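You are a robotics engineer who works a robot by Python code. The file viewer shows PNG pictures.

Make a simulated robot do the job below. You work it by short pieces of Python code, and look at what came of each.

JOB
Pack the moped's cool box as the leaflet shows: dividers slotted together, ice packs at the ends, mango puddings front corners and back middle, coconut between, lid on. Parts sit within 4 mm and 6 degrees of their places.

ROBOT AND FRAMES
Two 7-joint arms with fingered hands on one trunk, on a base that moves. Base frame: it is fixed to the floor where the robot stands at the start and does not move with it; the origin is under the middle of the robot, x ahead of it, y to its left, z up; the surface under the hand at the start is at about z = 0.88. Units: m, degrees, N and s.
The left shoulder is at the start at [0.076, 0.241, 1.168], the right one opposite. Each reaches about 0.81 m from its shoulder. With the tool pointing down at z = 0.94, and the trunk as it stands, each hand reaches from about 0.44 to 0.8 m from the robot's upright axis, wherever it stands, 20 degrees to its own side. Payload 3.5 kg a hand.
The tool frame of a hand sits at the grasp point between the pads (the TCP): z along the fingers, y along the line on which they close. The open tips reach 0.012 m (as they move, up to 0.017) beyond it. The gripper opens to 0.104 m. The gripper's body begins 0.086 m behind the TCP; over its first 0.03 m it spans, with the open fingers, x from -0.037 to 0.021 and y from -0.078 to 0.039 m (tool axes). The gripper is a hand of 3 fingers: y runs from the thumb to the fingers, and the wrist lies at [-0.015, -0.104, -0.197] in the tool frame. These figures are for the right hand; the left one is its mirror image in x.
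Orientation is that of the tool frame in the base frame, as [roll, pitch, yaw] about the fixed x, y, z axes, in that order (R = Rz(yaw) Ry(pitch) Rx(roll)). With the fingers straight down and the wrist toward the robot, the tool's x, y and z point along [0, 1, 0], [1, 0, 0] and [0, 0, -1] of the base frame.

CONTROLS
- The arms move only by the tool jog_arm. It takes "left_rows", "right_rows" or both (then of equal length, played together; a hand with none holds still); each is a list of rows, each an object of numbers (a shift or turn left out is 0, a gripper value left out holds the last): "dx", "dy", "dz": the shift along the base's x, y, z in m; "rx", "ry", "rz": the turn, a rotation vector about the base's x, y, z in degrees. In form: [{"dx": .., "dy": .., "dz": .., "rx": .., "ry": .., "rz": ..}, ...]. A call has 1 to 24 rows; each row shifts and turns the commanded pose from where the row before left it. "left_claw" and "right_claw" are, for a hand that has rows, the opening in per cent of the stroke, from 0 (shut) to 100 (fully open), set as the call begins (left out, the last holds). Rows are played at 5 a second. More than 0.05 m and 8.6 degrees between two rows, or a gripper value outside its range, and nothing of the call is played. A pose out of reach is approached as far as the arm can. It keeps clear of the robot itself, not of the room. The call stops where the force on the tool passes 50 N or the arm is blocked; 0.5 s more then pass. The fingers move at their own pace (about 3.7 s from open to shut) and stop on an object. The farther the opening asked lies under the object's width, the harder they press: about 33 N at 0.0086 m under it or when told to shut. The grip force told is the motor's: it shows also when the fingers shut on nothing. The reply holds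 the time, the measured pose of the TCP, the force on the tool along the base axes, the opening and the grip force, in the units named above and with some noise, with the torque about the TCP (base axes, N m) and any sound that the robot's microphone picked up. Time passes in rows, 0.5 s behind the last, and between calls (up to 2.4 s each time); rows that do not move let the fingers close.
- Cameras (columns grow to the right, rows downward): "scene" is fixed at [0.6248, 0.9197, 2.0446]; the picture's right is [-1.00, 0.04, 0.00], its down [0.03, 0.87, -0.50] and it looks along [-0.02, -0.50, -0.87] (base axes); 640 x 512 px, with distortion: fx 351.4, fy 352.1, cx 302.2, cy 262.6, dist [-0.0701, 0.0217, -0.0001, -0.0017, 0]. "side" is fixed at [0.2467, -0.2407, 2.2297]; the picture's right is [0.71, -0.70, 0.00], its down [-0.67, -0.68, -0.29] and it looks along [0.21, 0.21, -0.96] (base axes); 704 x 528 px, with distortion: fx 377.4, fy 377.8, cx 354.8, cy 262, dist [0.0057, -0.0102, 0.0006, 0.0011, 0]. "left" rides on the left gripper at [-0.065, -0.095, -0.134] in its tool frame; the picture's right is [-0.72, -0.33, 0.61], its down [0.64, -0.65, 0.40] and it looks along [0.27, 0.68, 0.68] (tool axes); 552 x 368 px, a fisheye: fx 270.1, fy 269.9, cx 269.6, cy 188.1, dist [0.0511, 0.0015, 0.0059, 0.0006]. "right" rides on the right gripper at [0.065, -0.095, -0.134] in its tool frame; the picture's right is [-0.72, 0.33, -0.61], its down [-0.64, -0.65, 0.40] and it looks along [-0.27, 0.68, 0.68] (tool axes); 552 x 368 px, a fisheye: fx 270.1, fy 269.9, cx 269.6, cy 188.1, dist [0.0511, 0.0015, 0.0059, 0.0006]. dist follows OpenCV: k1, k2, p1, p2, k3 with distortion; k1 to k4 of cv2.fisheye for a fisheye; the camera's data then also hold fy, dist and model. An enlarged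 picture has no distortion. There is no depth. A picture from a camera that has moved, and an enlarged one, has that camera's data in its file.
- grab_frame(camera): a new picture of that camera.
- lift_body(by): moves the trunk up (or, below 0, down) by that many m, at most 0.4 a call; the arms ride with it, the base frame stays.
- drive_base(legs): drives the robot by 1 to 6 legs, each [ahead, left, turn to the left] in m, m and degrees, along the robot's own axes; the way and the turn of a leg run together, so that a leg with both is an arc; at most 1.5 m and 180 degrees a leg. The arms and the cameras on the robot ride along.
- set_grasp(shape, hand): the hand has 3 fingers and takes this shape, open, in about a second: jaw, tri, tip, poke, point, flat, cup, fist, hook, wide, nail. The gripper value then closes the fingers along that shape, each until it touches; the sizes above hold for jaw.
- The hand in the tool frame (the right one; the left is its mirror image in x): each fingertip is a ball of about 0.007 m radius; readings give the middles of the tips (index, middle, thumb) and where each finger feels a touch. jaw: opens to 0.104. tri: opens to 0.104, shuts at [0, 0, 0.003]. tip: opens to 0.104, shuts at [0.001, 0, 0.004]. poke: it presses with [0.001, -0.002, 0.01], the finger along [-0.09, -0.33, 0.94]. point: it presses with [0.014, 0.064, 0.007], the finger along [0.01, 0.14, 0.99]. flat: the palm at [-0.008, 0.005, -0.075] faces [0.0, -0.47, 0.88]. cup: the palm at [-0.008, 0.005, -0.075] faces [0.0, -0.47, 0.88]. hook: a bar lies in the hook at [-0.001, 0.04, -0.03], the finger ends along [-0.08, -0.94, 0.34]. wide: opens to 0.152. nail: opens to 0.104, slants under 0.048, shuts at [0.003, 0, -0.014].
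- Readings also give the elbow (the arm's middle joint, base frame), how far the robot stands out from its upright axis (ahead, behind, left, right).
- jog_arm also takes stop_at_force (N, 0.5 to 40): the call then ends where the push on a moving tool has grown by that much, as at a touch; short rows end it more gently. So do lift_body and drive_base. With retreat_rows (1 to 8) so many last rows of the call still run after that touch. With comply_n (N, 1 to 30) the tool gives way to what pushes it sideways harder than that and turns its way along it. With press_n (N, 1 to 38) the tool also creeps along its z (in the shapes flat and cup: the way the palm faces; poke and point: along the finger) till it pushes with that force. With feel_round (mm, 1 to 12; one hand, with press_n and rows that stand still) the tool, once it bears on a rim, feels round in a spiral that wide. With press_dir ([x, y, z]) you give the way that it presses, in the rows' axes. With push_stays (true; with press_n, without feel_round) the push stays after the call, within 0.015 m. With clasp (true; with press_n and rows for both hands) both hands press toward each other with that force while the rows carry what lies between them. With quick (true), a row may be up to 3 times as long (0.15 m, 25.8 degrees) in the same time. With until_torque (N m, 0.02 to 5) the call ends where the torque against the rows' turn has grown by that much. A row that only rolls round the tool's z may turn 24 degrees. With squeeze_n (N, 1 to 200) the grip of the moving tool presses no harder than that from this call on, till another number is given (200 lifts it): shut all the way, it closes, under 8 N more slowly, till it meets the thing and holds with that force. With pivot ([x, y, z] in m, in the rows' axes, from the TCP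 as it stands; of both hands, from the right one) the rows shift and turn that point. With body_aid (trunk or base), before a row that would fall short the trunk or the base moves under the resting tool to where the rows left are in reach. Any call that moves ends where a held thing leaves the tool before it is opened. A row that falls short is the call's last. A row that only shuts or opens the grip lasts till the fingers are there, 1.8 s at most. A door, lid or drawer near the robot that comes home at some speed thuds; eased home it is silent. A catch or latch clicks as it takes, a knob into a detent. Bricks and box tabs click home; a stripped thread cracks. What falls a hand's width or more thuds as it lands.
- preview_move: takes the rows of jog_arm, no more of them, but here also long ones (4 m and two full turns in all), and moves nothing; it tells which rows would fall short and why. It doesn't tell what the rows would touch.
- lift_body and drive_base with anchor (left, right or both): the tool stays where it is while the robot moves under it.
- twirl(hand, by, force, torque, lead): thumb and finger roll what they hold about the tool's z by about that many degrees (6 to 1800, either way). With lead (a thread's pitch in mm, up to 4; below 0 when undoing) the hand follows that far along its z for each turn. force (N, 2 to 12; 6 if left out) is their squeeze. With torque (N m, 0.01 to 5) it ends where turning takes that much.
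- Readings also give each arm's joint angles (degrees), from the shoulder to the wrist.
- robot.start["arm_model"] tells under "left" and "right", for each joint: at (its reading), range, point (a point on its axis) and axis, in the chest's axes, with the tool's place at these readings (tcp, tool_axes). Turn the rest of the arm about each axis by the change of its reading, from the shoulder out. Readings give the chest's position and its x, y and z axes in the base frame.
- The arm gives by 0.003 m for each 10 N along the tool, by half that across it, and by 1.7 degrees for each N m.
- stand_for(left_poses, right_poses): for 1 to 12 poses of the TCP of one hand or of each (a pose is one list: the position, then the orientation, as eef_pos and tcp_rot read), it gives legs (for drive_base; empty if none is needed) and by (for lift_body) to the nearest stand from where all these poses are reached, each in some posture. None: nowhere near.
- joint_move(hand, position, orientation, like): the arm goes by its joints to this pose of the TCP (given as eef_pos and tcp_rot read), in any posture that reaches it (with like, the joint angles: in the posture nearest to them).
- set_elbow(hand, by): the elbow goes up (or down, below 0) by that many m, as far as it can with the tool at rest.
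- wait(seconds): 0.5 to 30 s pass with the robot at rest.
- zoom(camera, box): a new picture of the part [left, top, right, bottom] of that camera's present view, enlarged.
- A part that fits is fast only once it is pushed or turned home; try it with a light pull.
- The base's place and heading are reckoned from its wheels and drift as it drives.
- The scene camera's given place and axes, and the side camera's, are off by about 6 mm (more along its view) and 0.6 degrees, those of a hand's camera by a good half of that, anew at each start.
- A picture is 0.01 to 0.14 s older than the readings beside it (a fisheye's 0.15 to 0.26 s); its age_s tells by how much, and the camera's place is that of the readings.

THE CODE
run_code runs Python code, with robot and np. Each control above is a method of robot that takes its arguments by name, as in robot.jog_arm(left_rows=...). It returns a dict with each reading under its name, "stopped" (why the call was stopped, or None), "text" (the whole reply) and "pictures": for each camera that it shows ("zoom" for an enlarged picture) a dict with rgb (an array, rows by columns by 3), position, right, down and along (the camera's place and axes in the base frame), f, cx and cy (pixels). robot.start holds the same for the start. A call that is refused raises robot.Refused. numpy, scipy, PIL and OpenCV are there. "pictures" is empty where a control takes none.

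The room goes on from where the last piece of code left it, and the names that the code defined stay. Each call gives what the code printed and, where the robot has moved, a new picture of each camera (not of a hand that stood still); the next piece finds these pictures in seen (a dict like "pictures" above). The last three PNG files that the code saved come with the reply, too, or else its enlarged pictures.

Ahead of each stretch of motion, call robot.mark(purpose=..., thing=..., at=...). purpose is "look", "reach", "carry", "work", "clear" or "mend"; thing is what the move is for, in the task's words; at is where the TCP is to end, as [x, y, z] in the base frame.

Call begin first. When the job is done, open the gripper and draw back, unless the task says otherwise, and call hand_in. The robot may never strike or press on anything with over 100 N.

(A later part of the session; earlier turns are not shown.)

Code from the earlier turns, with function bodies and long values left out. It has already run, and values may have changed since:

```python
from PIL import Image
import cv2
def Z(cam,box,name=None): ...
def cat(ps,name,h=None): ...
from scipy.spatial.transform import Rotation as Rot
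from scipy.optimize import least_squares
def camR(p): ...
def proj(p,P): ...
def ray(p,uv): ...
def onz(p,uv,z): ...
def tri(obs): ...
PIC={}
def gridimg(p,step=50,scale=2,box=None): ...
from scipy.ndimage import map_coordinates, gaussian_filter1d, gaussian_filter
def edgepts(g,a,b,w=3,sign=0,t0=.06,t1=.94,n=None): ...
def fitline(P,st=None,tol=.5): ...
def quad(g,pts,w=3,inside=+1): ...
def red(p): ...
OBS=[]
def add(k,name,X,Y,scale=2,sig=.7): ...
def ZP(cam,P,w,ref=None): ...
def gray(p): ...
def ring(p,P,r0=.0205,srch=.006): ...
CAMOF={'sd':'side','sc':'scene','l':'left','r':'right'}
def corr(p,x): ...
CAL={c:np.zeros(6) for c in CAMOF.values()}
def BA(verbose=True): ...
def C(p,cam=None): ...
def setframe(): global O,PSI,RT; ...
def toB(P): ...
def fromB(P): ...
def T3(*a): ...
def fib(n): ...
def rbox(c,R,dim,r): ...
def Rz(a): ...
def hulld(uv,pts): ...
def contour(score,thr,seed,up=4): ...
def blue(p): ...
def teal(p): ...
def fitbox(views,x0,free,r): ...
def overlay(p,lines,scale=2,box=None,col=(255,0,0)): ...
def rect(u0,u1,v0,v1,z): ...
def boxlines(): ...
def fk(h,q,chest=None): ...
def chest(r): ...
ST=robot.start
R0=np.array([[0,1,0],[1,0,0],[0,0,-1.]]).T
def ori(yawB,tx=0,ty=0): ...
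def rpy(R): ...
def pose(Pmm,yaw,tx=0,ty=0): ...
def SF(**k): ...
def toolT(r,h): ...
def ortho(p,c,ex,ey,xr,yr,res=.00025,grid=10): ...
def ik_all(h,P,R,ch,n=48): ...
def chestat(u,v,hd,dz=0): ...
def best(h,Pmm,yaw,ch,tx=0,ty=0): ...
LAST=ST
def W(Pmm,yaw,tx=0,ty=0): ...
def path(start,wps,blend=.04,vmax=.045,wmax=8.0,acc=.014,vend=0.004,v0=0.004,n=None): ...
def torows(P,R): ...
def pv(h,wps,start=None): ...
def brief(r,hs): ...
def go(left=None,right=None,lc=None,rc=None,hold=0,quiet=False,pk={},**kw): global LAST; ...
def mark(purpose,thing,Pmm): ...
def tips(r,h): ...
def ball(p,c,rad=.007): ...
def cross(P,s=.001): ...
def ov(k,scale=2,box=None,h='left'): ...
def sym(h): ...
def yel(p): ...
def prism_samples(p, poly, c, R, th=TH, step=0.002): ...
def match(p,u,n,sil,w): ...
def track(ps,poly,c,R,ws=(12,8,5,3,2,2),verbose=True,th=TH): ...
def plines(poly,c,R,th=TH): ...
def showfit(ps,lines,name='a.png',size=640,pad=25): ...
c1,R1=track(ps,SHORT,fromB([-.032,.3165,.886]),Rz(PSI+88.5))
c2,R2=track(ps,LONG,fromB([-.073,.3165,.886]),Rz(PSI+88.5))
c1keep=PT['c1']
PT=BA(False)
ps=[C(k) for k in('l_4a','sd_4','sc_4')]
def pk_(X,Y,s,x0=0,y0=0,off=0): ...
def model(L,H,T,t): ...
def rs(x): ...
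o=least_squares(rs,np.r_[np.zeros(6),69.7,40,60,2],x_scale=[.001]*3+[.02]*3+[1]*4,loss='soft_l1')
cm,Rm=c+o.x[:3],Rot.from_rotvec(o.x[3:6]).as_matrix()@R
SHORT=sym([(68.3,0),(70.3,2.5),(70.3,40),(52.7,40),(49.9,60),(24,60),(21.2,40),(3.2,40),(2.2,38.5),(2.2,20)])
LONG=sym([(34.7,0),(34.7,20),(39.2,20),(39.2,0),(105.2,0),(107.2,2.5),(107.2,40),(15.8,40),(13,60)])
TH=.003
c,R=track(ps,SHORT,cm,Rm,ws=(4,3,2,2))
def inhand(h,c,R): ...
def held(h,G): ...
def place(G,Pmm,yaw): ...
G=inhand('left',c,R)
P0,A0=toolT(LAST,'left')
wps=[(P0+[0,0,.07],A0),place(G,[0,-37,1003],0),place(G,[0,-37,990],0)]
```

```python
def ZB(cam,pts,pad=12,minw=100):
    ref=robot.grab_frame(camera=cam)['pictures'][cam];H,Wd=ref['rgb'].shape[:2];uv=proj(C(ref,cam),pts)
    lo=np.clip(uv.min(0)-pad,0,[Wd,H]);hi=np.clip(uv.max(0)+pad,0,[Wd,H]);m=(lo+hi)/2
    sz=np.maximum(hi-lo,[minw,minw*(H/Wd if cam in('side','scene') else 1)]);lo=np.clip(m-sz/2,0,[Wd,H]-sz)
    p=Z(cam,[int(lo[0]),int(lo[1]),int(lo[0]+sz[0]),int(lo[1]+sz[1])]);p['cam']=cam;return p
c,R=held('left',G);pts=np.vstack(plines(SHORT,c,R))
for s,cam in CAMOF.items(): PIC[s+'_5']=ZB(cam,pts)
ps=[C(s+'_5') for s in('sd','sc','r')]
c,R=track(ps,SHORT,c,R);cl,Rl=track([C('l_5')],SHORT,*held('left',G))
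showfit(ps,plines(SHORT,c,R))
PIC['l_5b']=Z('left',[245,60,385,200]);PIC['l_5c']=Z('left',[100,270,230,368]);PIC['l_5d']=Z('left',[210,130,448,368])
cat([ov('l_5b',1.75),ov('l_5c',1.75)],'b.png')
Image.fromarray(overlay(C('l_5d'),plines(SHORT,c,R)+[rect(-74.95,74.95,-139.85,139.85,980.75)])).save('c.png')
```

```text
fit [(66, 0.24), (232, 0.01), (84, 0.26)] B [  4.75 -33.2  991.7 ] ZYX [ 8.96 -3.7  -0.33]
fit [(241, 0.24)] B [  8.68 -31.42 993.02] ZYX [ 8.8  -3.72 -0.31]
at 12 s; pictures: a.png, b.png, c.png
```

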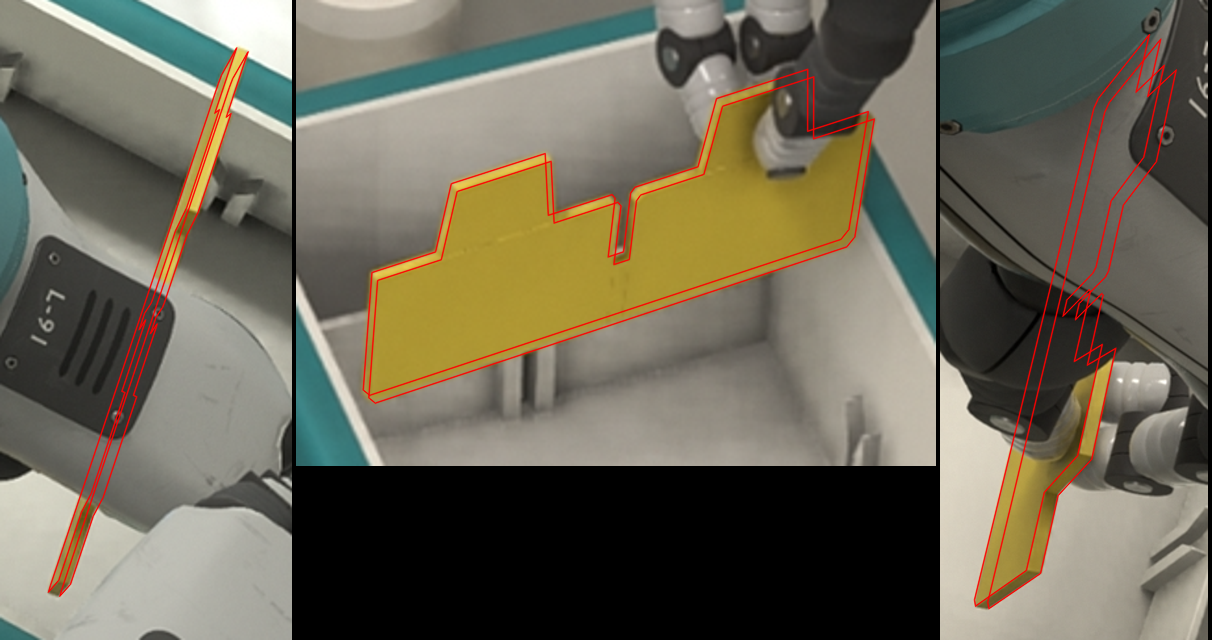

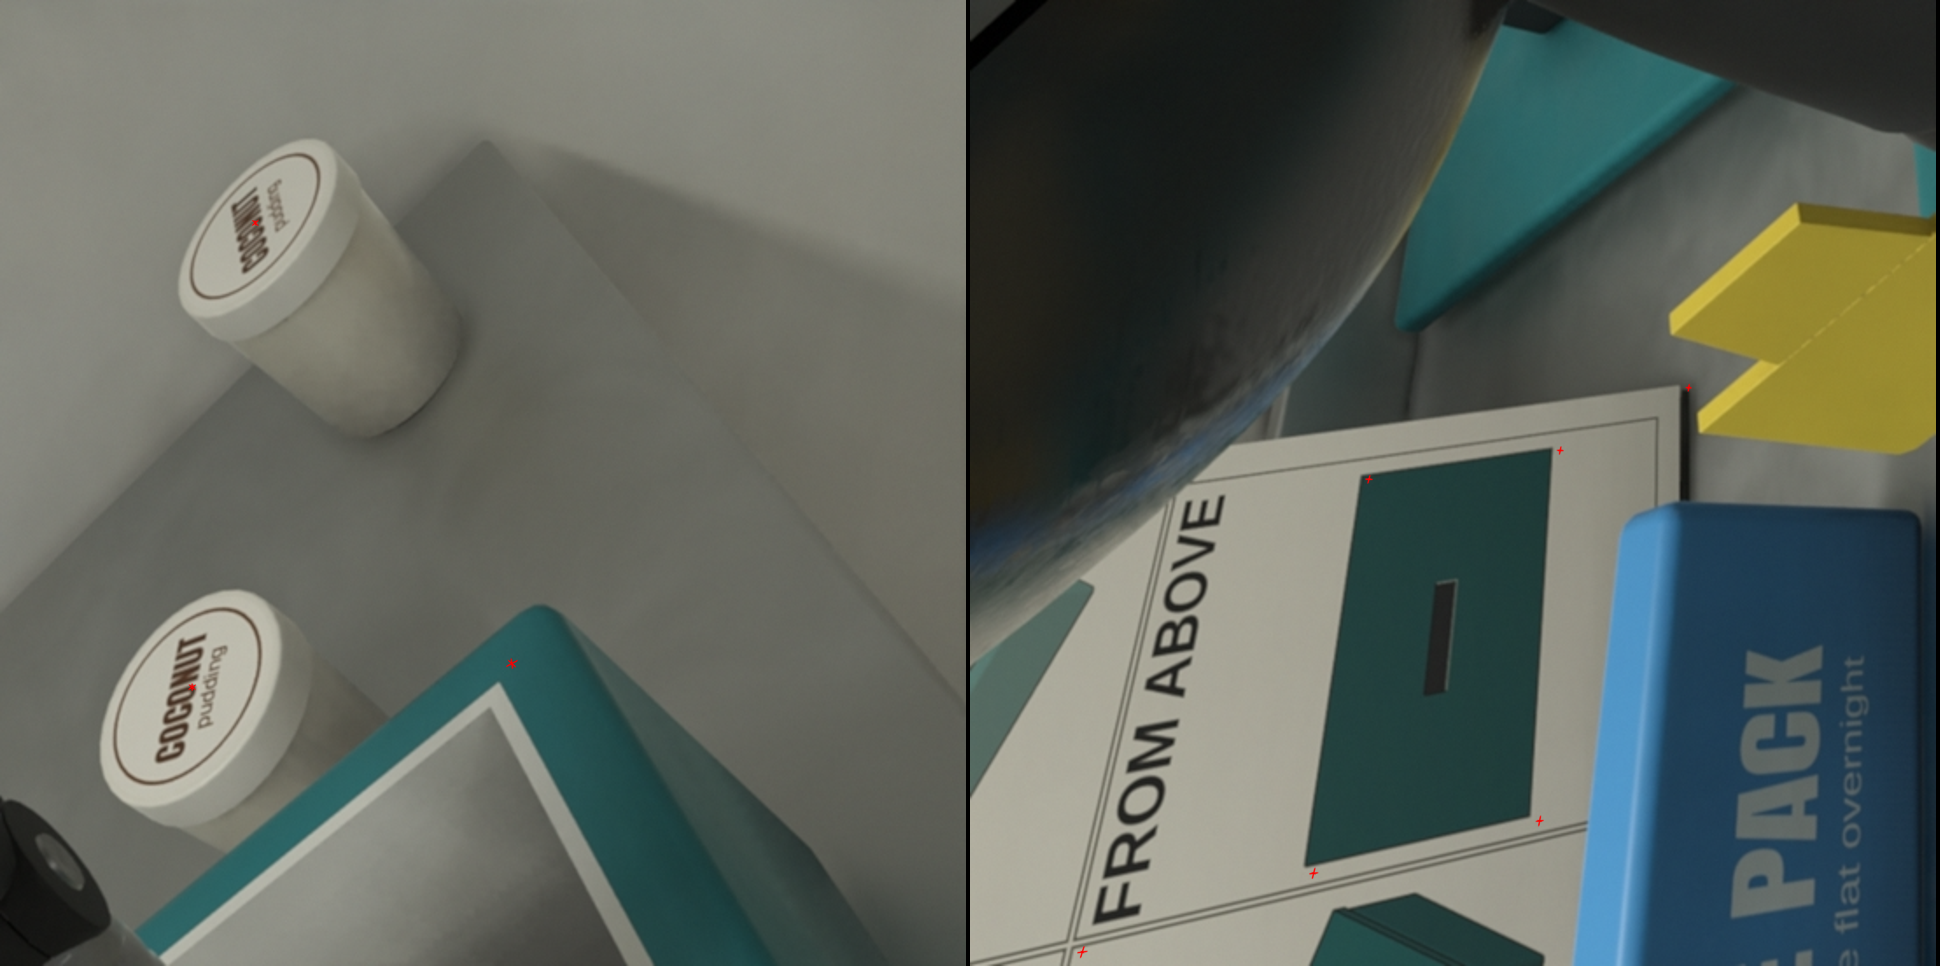

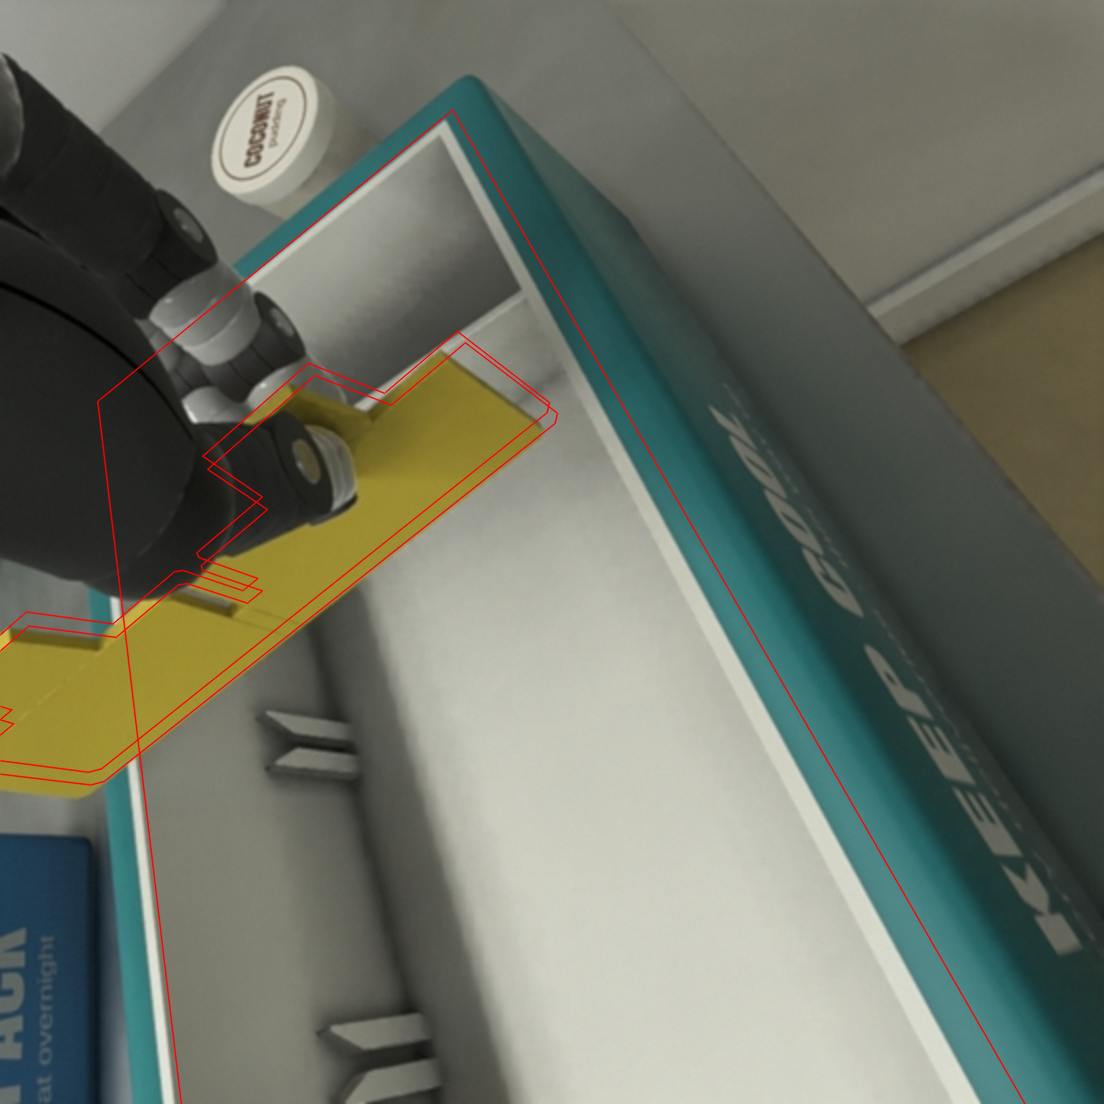

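```python
add('l_5b','rimFR',499,682,scale=1.75,sig=.7)
for n in('c2','c3'):
    p=C('l_5b');cc,r_,q=ring(p,PT[n],.0226);OBS.append(('l_5b',n,proj(p,cc)[0],.5));print(r_,q)
for n,xy in {'lq0':(1305,866),'lq1':(1361,476),'lq2':(1553,448),'lq3':(1531,816),'lX3':(1072,944),'lBR':(1680,386)}.items(): add('l_5c',n,xy[0]-970,xy[1],scale=1.75,sig=1.0)
for k in('sd_c1','sc_c1'):
    p=C(k);cc,r_,q=ring(p,PT['c1'],.0226);OBS.append((k,'c1',proj(p,cc)[0],.25))
def BA():
    names=sorted({o[1] for o in OBS});cams=list(CAL);X0=np.array([PT[n] if n in PT else tri([(C(o[0]),o[2]) for o in OBS if o[1]==n]) for n in names])
    G={}
    for o in OBS: G.setdefault(o[0],[]).append(o)
    ix={n:i for i,n in enumerate(names)}
    def vid(k):
        s,t=k.split('_');d=''.join(ch for ch in t if ch.isdigit()) if t[0].isdigit() else '0'
        return s+d if s in('l','r') else None
    vs=sorted({vid(k) for k in G}-{None});nv=24+6*len(vs)
    lev=[['rimBL','rimBR','rimFR','rimFL'],['m1','m2','m3','c1','c2','c3'],['RBR','RFR','RFL','RBL'],['lBR','lBL']]
    def res(x,det=False):
        Cc={c:x[6*i:6*i+6] for i,c in enumerate(cams)};X=x[nv:].reshape(-1,3);r=[];D=x[24:nv].reshape(-1,6)
        for k,os in G.items():
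            p=corr(PIC[k],Cc[CAMOF[k.split('_')[0]]]+(D[vs.index(vid(k))] if vid(k) else 0));e=proj(p,X[[ix[o[1]] for o in os]])-np.array([o[2] for o in os])
            if det: print(k,np.sqrt((e**2).mean()).round(2),end='; ')
            r.append((e/np.array([o[3] for o in os])[:,None]).ravel())
        for c in cams: r.append(Cc[c]/np.array([.004,.004,.007,.006,.006,.006])/(1 if c in('side','scene') else .55))
        r.append((D/np.array([.0005]*3+[.0008]*3)).ravel())
        for l in lev:
            z=X[[ix[n] for n in l],2];r.append((z-z.mean())/.0002)
        return np.concatenate(r)
    o=least_squares(res,np.r_[np.concatenate([CAL[c] for c in cams]),np.zeros(nv-24),X0.ravel()],loss='soft_l1',f_scale=2,x_scale=.001);res(o.x,True);print()
    for i,c in enumerate(cams): CAL[c]=o.x[6*i:6*i+6];print(c,CAL[c][:3]*1000,np.degrees(CAL[c][3:]))
    for v,d in zip(vs,o.x[24:nv].reshape(-1,6)): print(v,(d[:3]*1000).round(2),np.degrees(d[3:]).round(2))
    return dict(zip(names,o.x[nv:].reshape(-1,3)))
cB=toB(c);PT=BA();setframe();print(O,PSI,toB(PT['rimBL']),toB(PT['RBR']),toB(PT['m1']))
ps=[C(s+'_5') for s in('sd','sc','r')]
c,R=track(ps,SHORT,fromB(cB),R);cl,Rl=track([C('l_5')],SHORT,c,R)
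print(LAST['left_fingertips'])
LAST=robot.wait(seconds=.5);print(LAST['left_fingertips'],LAST['time_s'],LAST['left_eef_pos'])
p=C(ZB('left',pts));track([p],SHORT,cl,Rl)
```

```text
0.02269153460279184 0.2878283541855191
0.022682776176548836 0.1892107143544255
sd_box 0.17; sc_box 0.06; r_box 0.07; l_box 0.31; sd_rack 0.8; sc_rack 0.52; l_rack 0.52; sd_m1 0.05; sc_m1 0.07; sd_m2 0.07; sc_m2 0.04; sd_m3 0.11; sc_m3 0.08; sc_c1 0.1; sd_c2 0.02; sc_c2 0.09; sd_c3 0.1; sc_c3 0.12; sd_leaf 0.35; sc_leaf 0.78; l_leaf 0.58; r_leaf 0.56; l_2a 0.72; l_2b 0.39; l_2c 0.38; l_5b 0.84; l_5c 0.34; sd_c1 0.2; 
side [ 7.3719 -3.3908  3.6592] [-0.0731  0.0112  0.2738]
scene [-3.4093  0.347   3.8896] [-0.5075 -0.4618  0.262 ]
left [-1.1988 -0.8031  2.3954] [ 0.0452 -0.4244 -0.0455]
right [1.8595 0.517  3.2983] [-0.0264  0.0531 -0.2114]
l0 [-0.11  0.16  0.26] [0.06 0.01 0.12]
l2 [-0.04  0.03 -0.1 ] [ 0.02 -0.01  0.01]
l5 [ 0.1  -0.24 -0.12] [-0.12 -0.02 -0.17]
r0 [0.09 0.03 0.05] [-0.    0.   -0.01]
[ 0.5101 -0.1481  0.    ] 16.288297330104935 [0.0748 0.1395 0.9812] [0.0259 0.1969 0.8836] [0.1427 0.3165 0.9448]
fit [(68, 0.25), (233, 0.0), (82, 0.25)] B [  4.72 -33.08 992.11] ZYX [ 8.85 -3.64 -0.4 ]
fit [(241, 0.25)] B [  5.56 -32.12 993.03] ZYX [ 8.95 -3.72 -0.33]
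[[-0.004, 0.0045, 0.0044], [0.0122, 0.005, 0.0018], [-0.0003, -0.0084, 0.0014]]
[[-0.004, 0.0045, 0.0044], [0.0122, 0.005, 0.0018], [-0.0003, -0.0084, 0.0014]] 12.4 [0.4833, -0.1952, 1.041]
fit [(240, 0.25)] B [  5.7  -32.09 993.12] ZYX [ 8.95 -3.74 -0.33]
at 12 s; pictures: scene, side, 105_zoom.png
```

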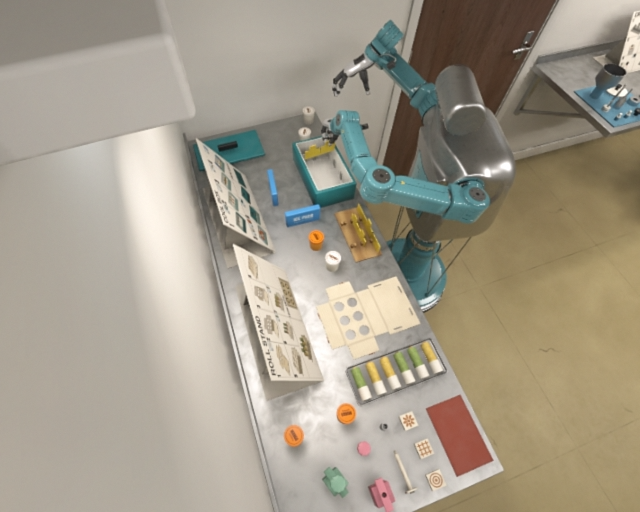

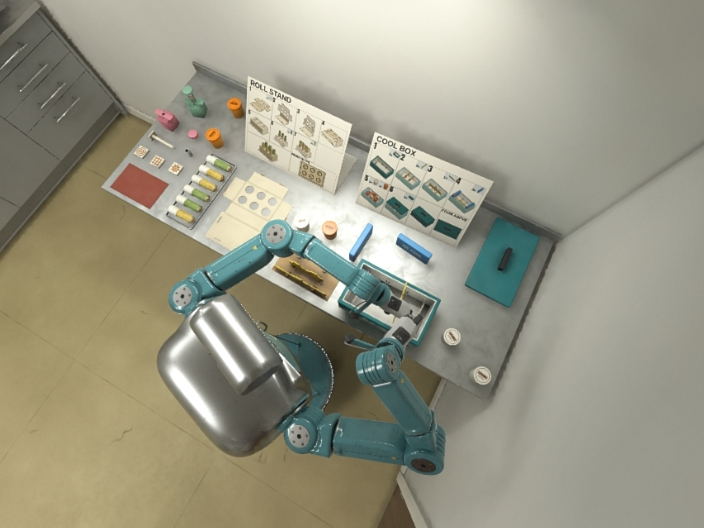

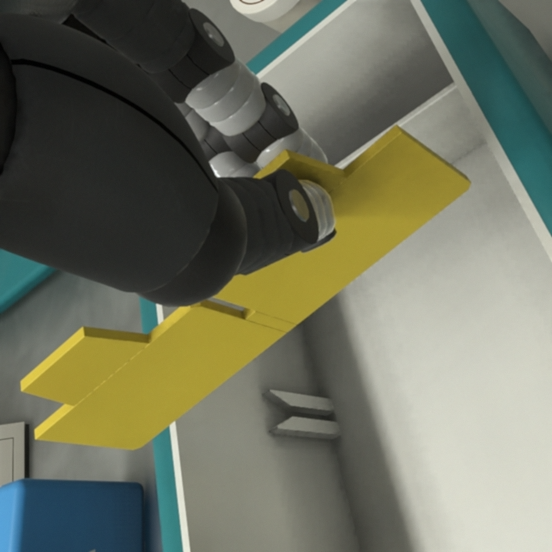

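```python
def meas(h,G,poly,cams=('sd','sc','r'),own='l',show=True,ws=(10,6,4,3,2,2)):
    c,R=held(h,G) if h else G;pts=np.vstack(plines(poly,c,R))
    ps=[C(ZB(CAMOF[s],pts)) for s in cams];c,R=track(ps,poly,c,R,ws)
    if own:
        po=C(ZB(CAMOF[own],pts));track([po],poly,c,R,ws);ps=ps[:2]+[po]
    if show: showfit(ps,plines(poly,c,R),pad=60)
    return c,R
G=inhand('left',c,R)
r=go(left=[place(G,[0,-37,985],0)],pk=dict(acc=.008))
c,R=meas('left',G,SHORT)
```

```text
rows 5
left B [ -41.4  -36.4 1036. ] yaw/tilt [-91.99   0.1   -3.3 ] F [-0.7 -0.5  0.2] T [-0.   -0.01 -0.01] w 0.0002 gf 17.9 q [104.3, -5.4, -85.3, 70.3, 93.1, -55.4, 0.6] elb [ -38.  355. 1197.]
t 13.8 stopped: None {'left_touch': [[-0.0036, 0.0001, 0.0043], [0.0114, 0.0, 0.0021], [0.001, -0.0029, 0.0028]], "left joints allow a turn about the tool's z of": [40.0, -80.0]}
fit [(70, 0.26), (233, 0.02), (103, 0.27)] B [  0.88 -37.44 984.11] ZYX [-0.61  0.28  0.18]
fit [(245, 0.24)] B [  1.17 -36.83 985.03] ZYX [-0.63  0.4   0.28]
at 14 s; pictures: scene, left, side, a.png
```

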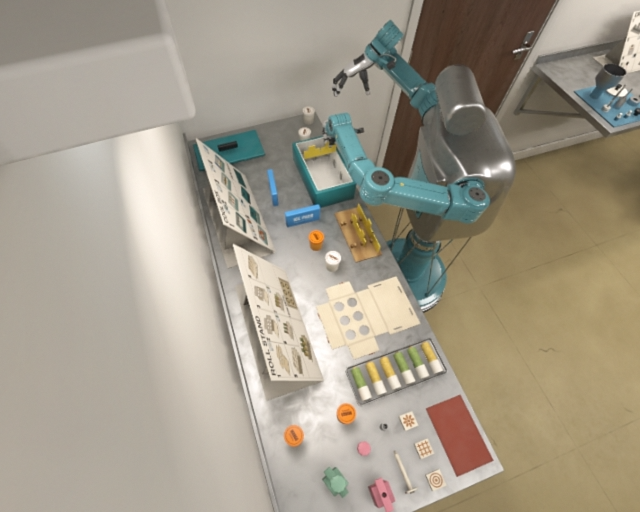

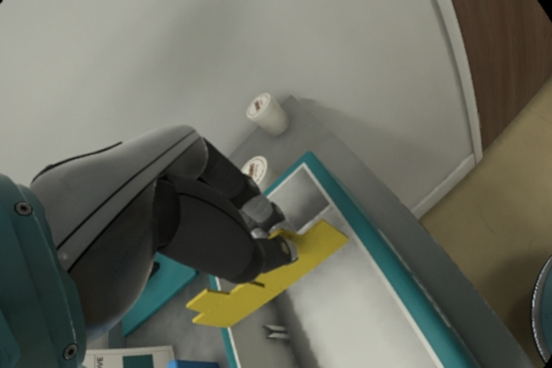

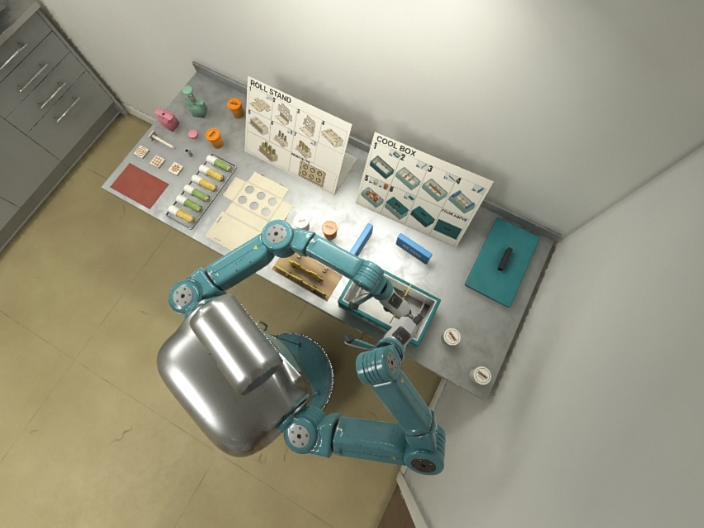

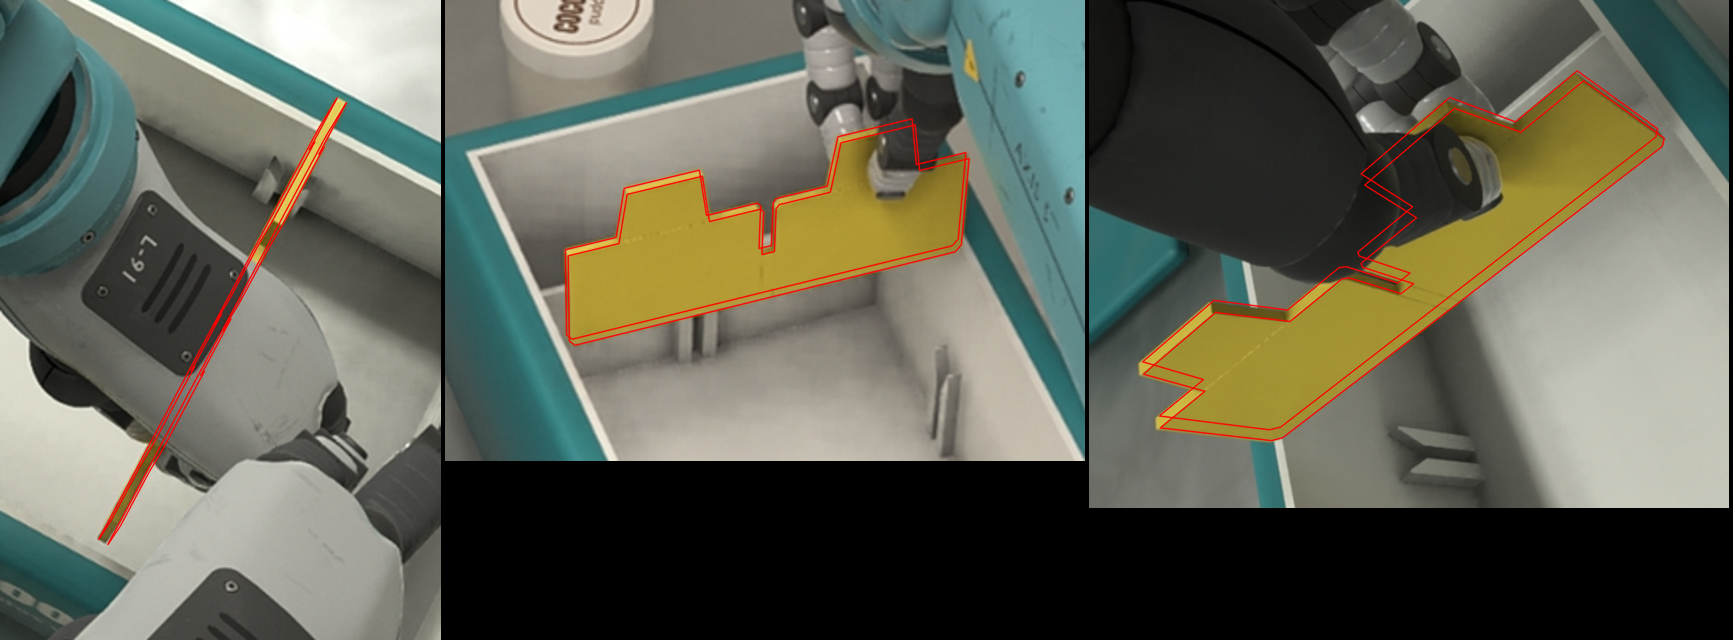

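```python
G=inhand('left',c,R)
r=go(left=[place(G,[0,-37,978],0),place(G,[0,-37,891],0)],pk=dict(acc=.004,vmax=.008,blend=.003,vend=.002),stop_at_force=4)
c,R=meas('left',G,SHORT)
```

```text
rows 13
left B [-41.2 -35.6 943.2] yaw/tilt [-91.49   0.2   -3.4 ] F [ 0.1 -0.   2. ] T [ 0.02 -0.02  0.02] w 0.0002 gf 18.3 q [95.7, -4.9, -92.0, 72.0, 85.5, -47.1, 2.6] elb [ -36.  357. 1148.]
t 18.1 stopped: None {'left_touch': [[-0.004, 0.0007, 0.0035], [0.0113, 0.0, 0.0015], [0.0005, -0.0035, 0.0034]], "left joints allow a turn about the tool's z of": [40.0, -80.0]}
fit [(49, 0.26), (169, 0.04), (9, 1.0)] B [ -0.16 -37.06 892.1 ] ZYX [-0.04 -0.42  0.09]
fit [(172, 0.26)] B [ -0.69 -37.2  893.97] ZYX [-0.83  0.76 -0.06]
at 18 s; pictures: scene, left, side, a.png
```

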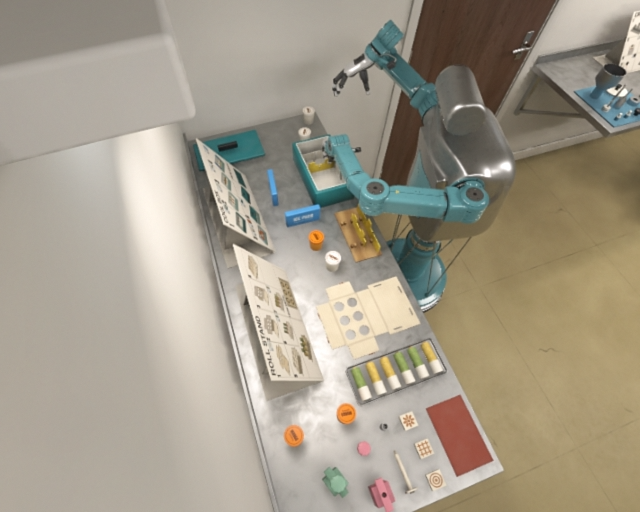

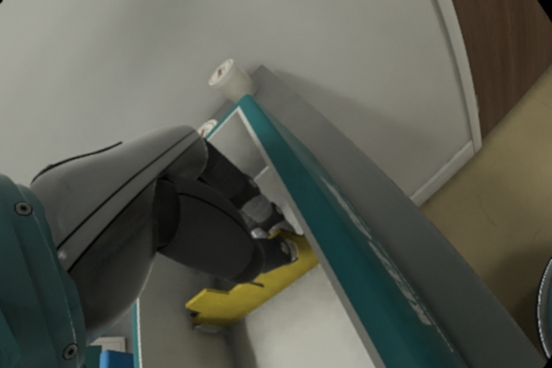

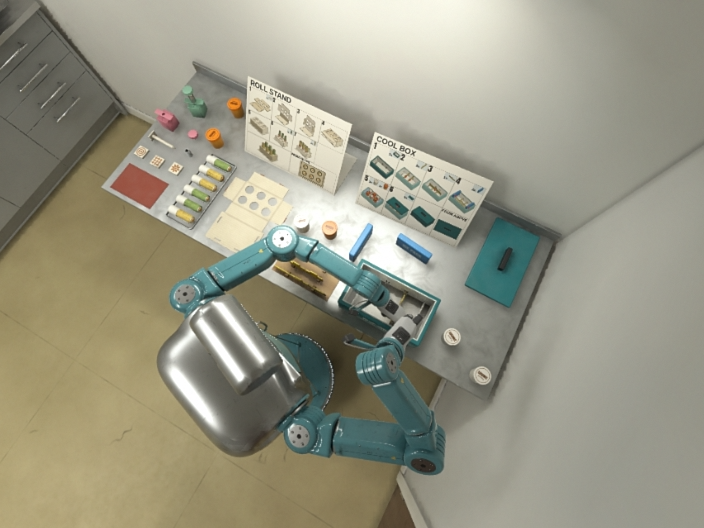

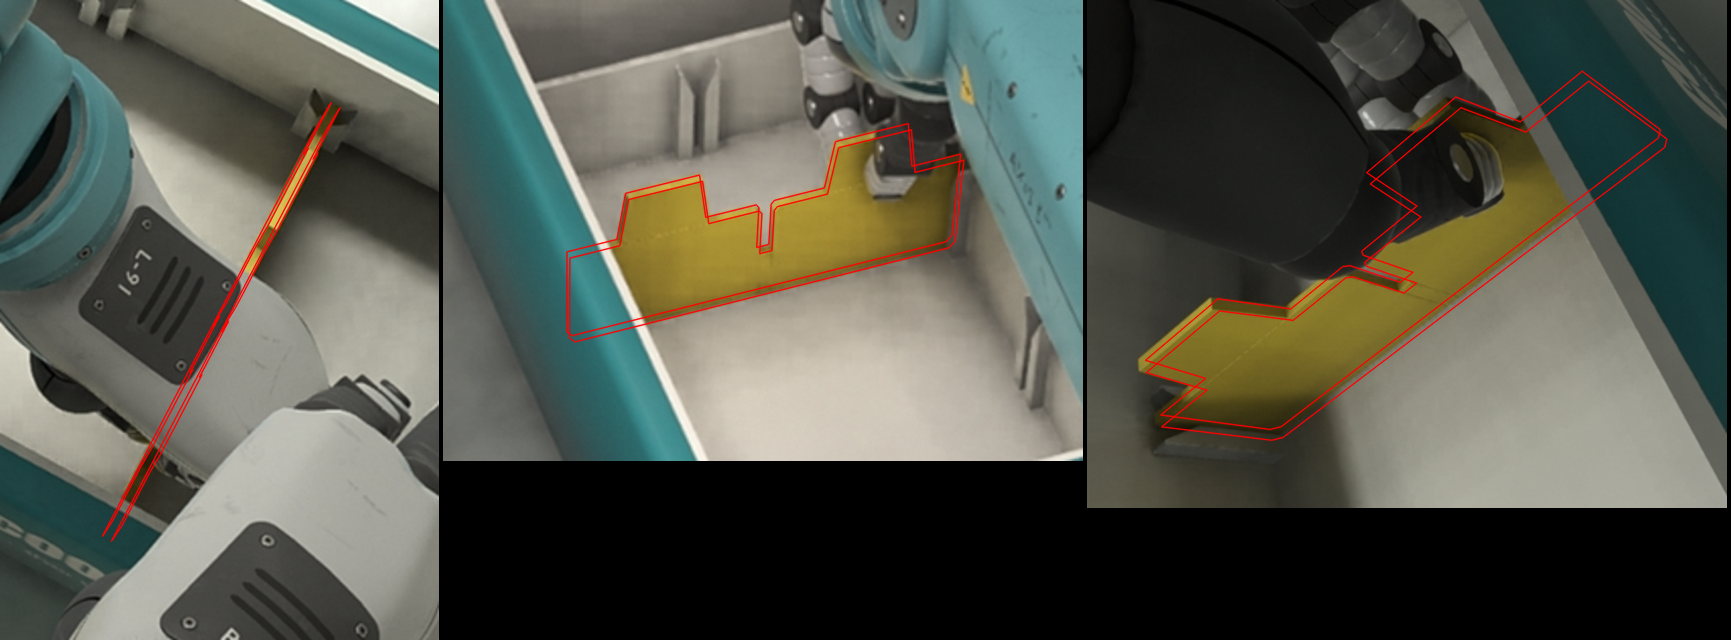

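```python
c1,R1=meas(None,(fromB([-.0313,.318,.884]),Rz(PSI+88.5)),SHORT,cams=('sd','sc'),own=None)
c2,R2=meas(None,(fromB([-.072,.3177,.884]),Rz(PSI+88.7)),LONG,cams=('sd','sc'),own=None,show=False)
g=toB(c1+R1@[-.0402,0,.0515])*1000;print(g)
yw=-2.5
print(pv('left',[W([-41,-35,1010],-90),W([g[0]+5,g[1]-20,1020],yw-4),W([g[0],g[1],965],yw),W(g,yw)])['text'])
```

```text
fit [(199, 0.01), (239, 0.02)] B [-32.41 316.28 884.18] ZYX [88.89 -0.01  0.04]
fit [(276, 0.01), (329, 0.24)] B [-72.52 317.17 884.65] ZYX [88.82 -0.05 -3.12]
[-33.1487 276.0788 935.668 ]
every row is in reach
left fingertips at the last pose, as now bent (base frame): [[0.404, 0.104, 0.932], [0.402, 0.119, 0.933], [0.391, 0.106, 0.934]]
at 18 s; pictures: scene, side, a.png
```

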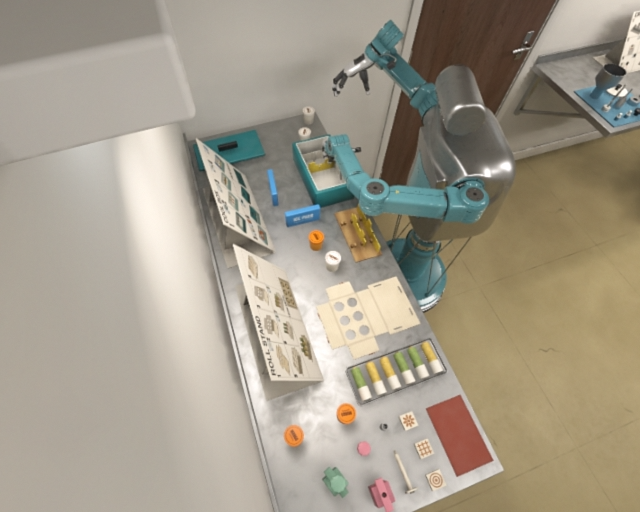

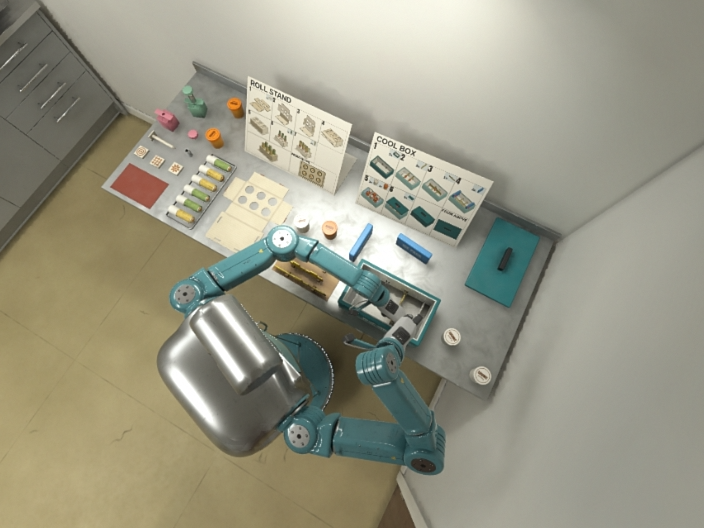

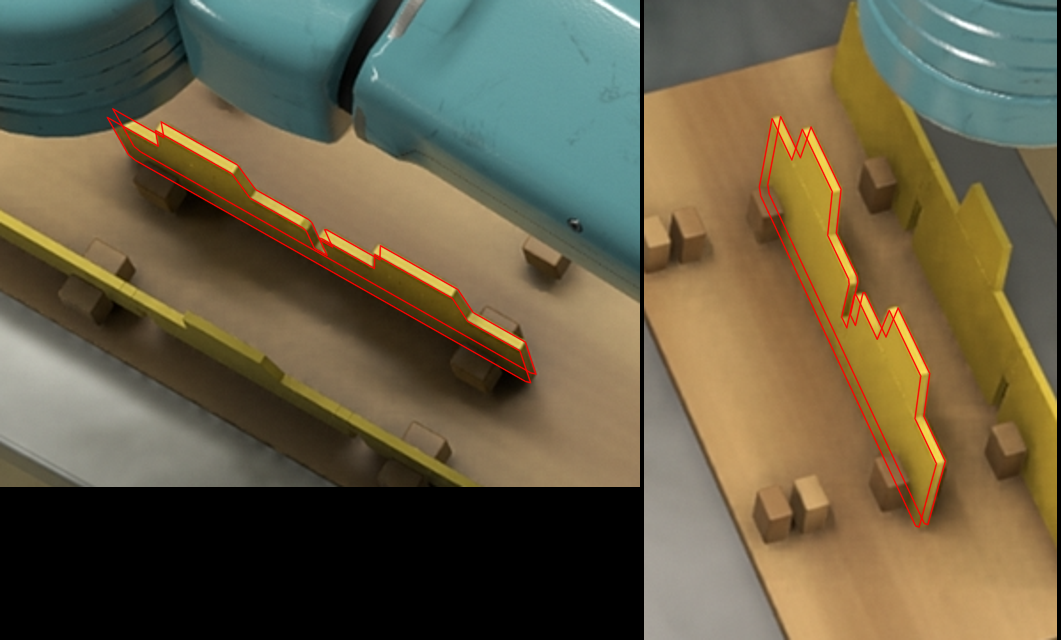

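```python
def tipov(p,T,size=600,pad=30):
    L=[ball(p,t) for t in T];uv=proj(p,np.vstack(L));H,Wd=p['rgb'].shape[:2]
    b=[int(max(0,uv[:,0].min()-pad)),int(max(0,uv[:,1].min()-pad)),int(min(Wd,uv[:,0].max()+pad)),int(min(H,uv[:,1].max()+pad))]
    return overlay(p,L,size/max(b[2]-b[0],b[3]-b[1]),b)
T2=np.array([[-0.006,0.018,0.0035],[0.011,0.018,0.0035],[0.0,-0.0195,0.0025]])@Rot.from_euler('xyz',[180,-.1,106.2],degrees=True).as_matrix().T+[0.4382,0.1231,0.9673]
cat([tipov(C(k),T2) for k in('sd_2','sc_2','l_2a')],'a.png')
T5=np.array([[-0.0036,0.005,0.004],[0.0117,0.0055,0.002],[0.0003,-0.008,0.002]])@ori(-83.46).T
P5=np.array([0.4833,-0.1952,1.041]);A5=RT@Rot.from_euler('ZXY',[-83.48,3.6,-3.5],degrees=True).as_matrix()@R0
T5=np.array([[-0.0036,0.005,0.004],[0.0117,0.0055,0.002],[0.0003,-0.008,0.002]])@A5.T+P5
cat([tipov(C(k),T5) for k in('sc_5','r_5','l_5')],'b.png')
cat([tipov(C('sc_rh'),tips(ST,'right')),tipov(C('sc_lh'),tips(ST,'left')),tipov(C('r_lid'),tips(ST,'right')[:2])],'c.png')
```

```text
at 18 s; pictures: a.png, b.png, c.png
```

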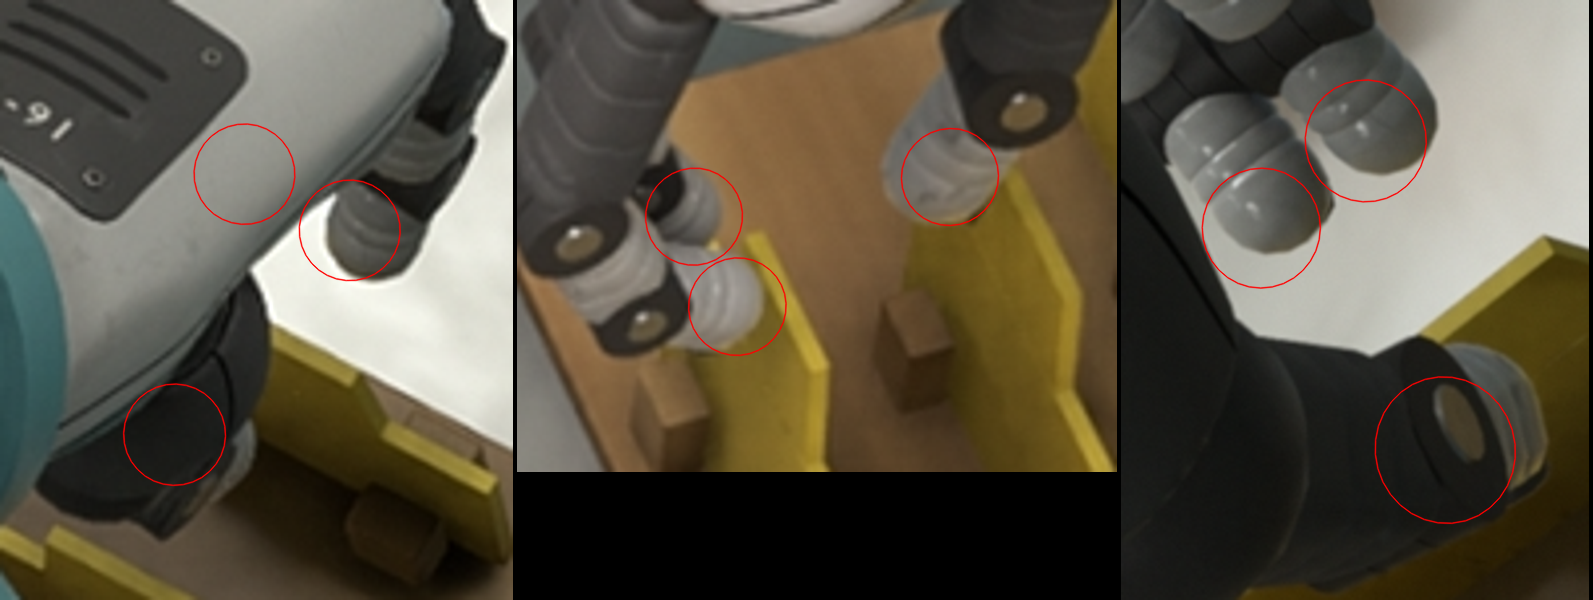

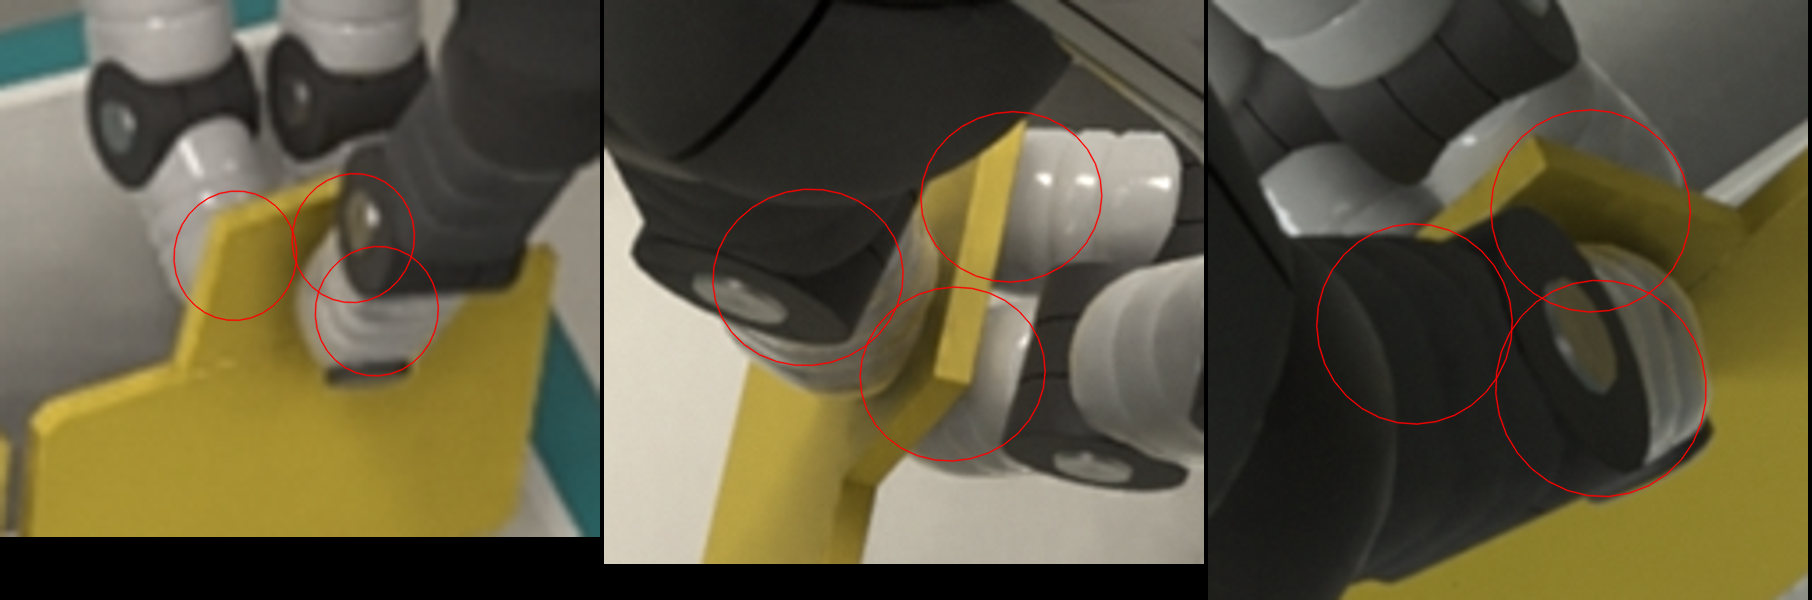

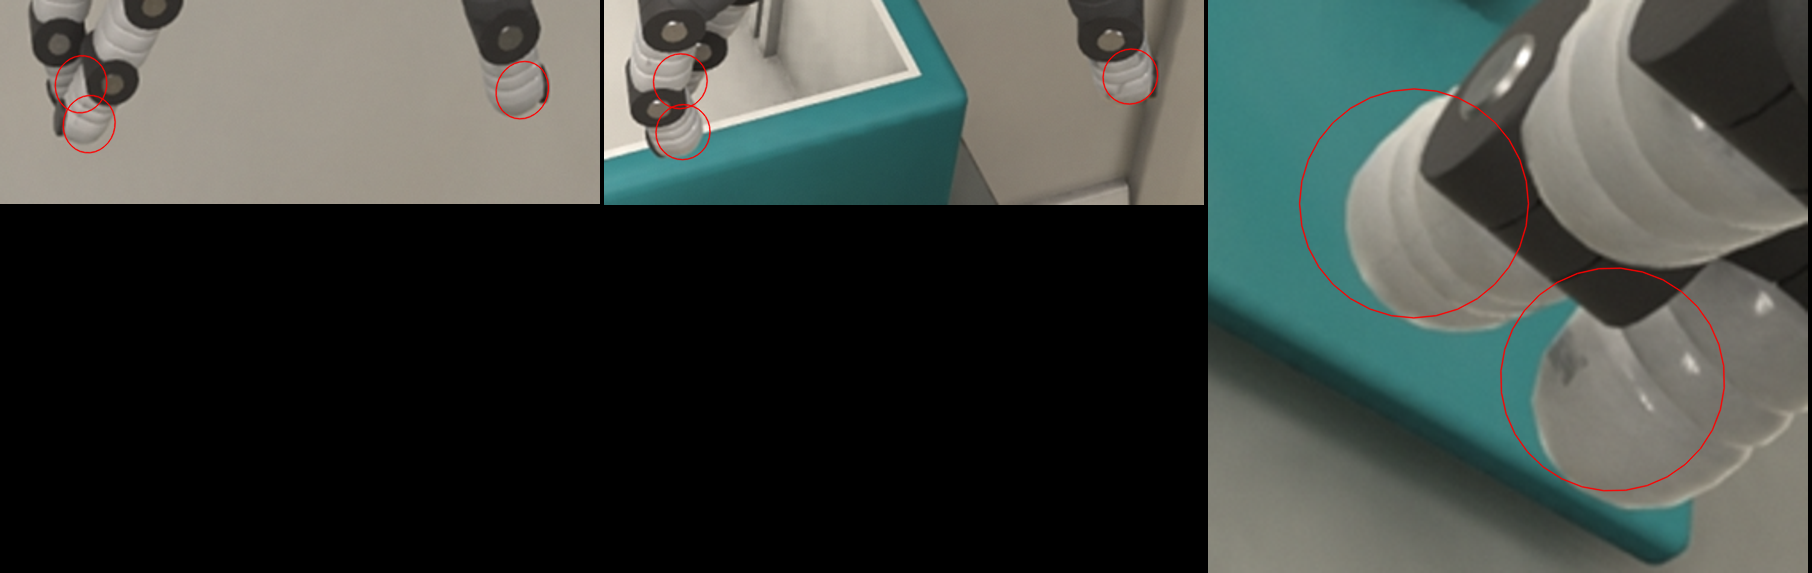

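```python
OFF={'left':RT@[.0027,-.0022,0],'right':RT@[.0015,-.002,0]}
def toolT(r,h): return np.array(r[h+'_eef_pos'])+OFF[h],Rot.from_euler('xyz',r[h+'_tcp_rot'],degrees=True).as_matrix()
g=toB(c1+R1@[-.0402,-.0015,.0515])*1000
mark('clear','short divider',[-39,-37,1010])
r=go(left=[],lc=22,hold=1)
mark('reach','short divider',g)
P0,A0=toolT(LAST,'left')
r=go(left=[(P0+[0,0,.075],A0),W([g[0]+2,g[1],1018],yw),W([g[0],g[1],962],yw)],pk=dict(blend=[.035,.04]))
p=C(ZB('scene',np.vstack(plines(SHORT,c1,R1))));q=C(ZB('side',np.vstack(plines(SHORT,c1,R1))))
cat([tipov(p,tips(LAST,'left'),pad=60),tipov(q,tips(LAST,'left'),pad=60)],'b.png')
D1=meas(None,(fromB([0,-.037,.892]),Rz(PSI)),SHORT,own=None)
```

```text
rows 1
left B [-40.4 -36.6 943.1] yaw/tilt [-91.49   0.2   -3.4 ] F [ 0.   0.1 -0.8] T [-0.02  0.02 -0.04] w 0.0234 gf 0.1 q [95.6, -4.9, -92.0, 72.0, 85.5, -47.0, 2.6] elb [ -36.  357. 1148.]
t 19.5 stopped: None {'left_mean force': [0.18, -0.29, 1.09], 'right_mean force': [-0.08, -0.08, 0.14], "left joints allow a turn about the tool's z of": [40.0, -80.0]}
rows 17
left B [-31.3 273.9 961.4] yaw/tilt [-2.69 -0.1  -0.1 ] F [ 0.2  0.3 -0.2] T [-0.   -0.01  0.04] w 0.0238 gf 0.1 q [113.6, 29.5, -104.8, 138.7, 61.1, -95.8, 123.3] elb [ -16.  538. 1224.]
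t 23.4 stopped: None {"left joints allow a turn about the tool's z of": [270.0, -60.0]}
fit [(117, 0.28), (199, 0.21), (120, 0.83)] B [ -0.25 -36.96 892.35] ZYX [-0.14 -0.06 -0.48]
at 23 s; pictures: scene, left, side, b.png, a.png
```

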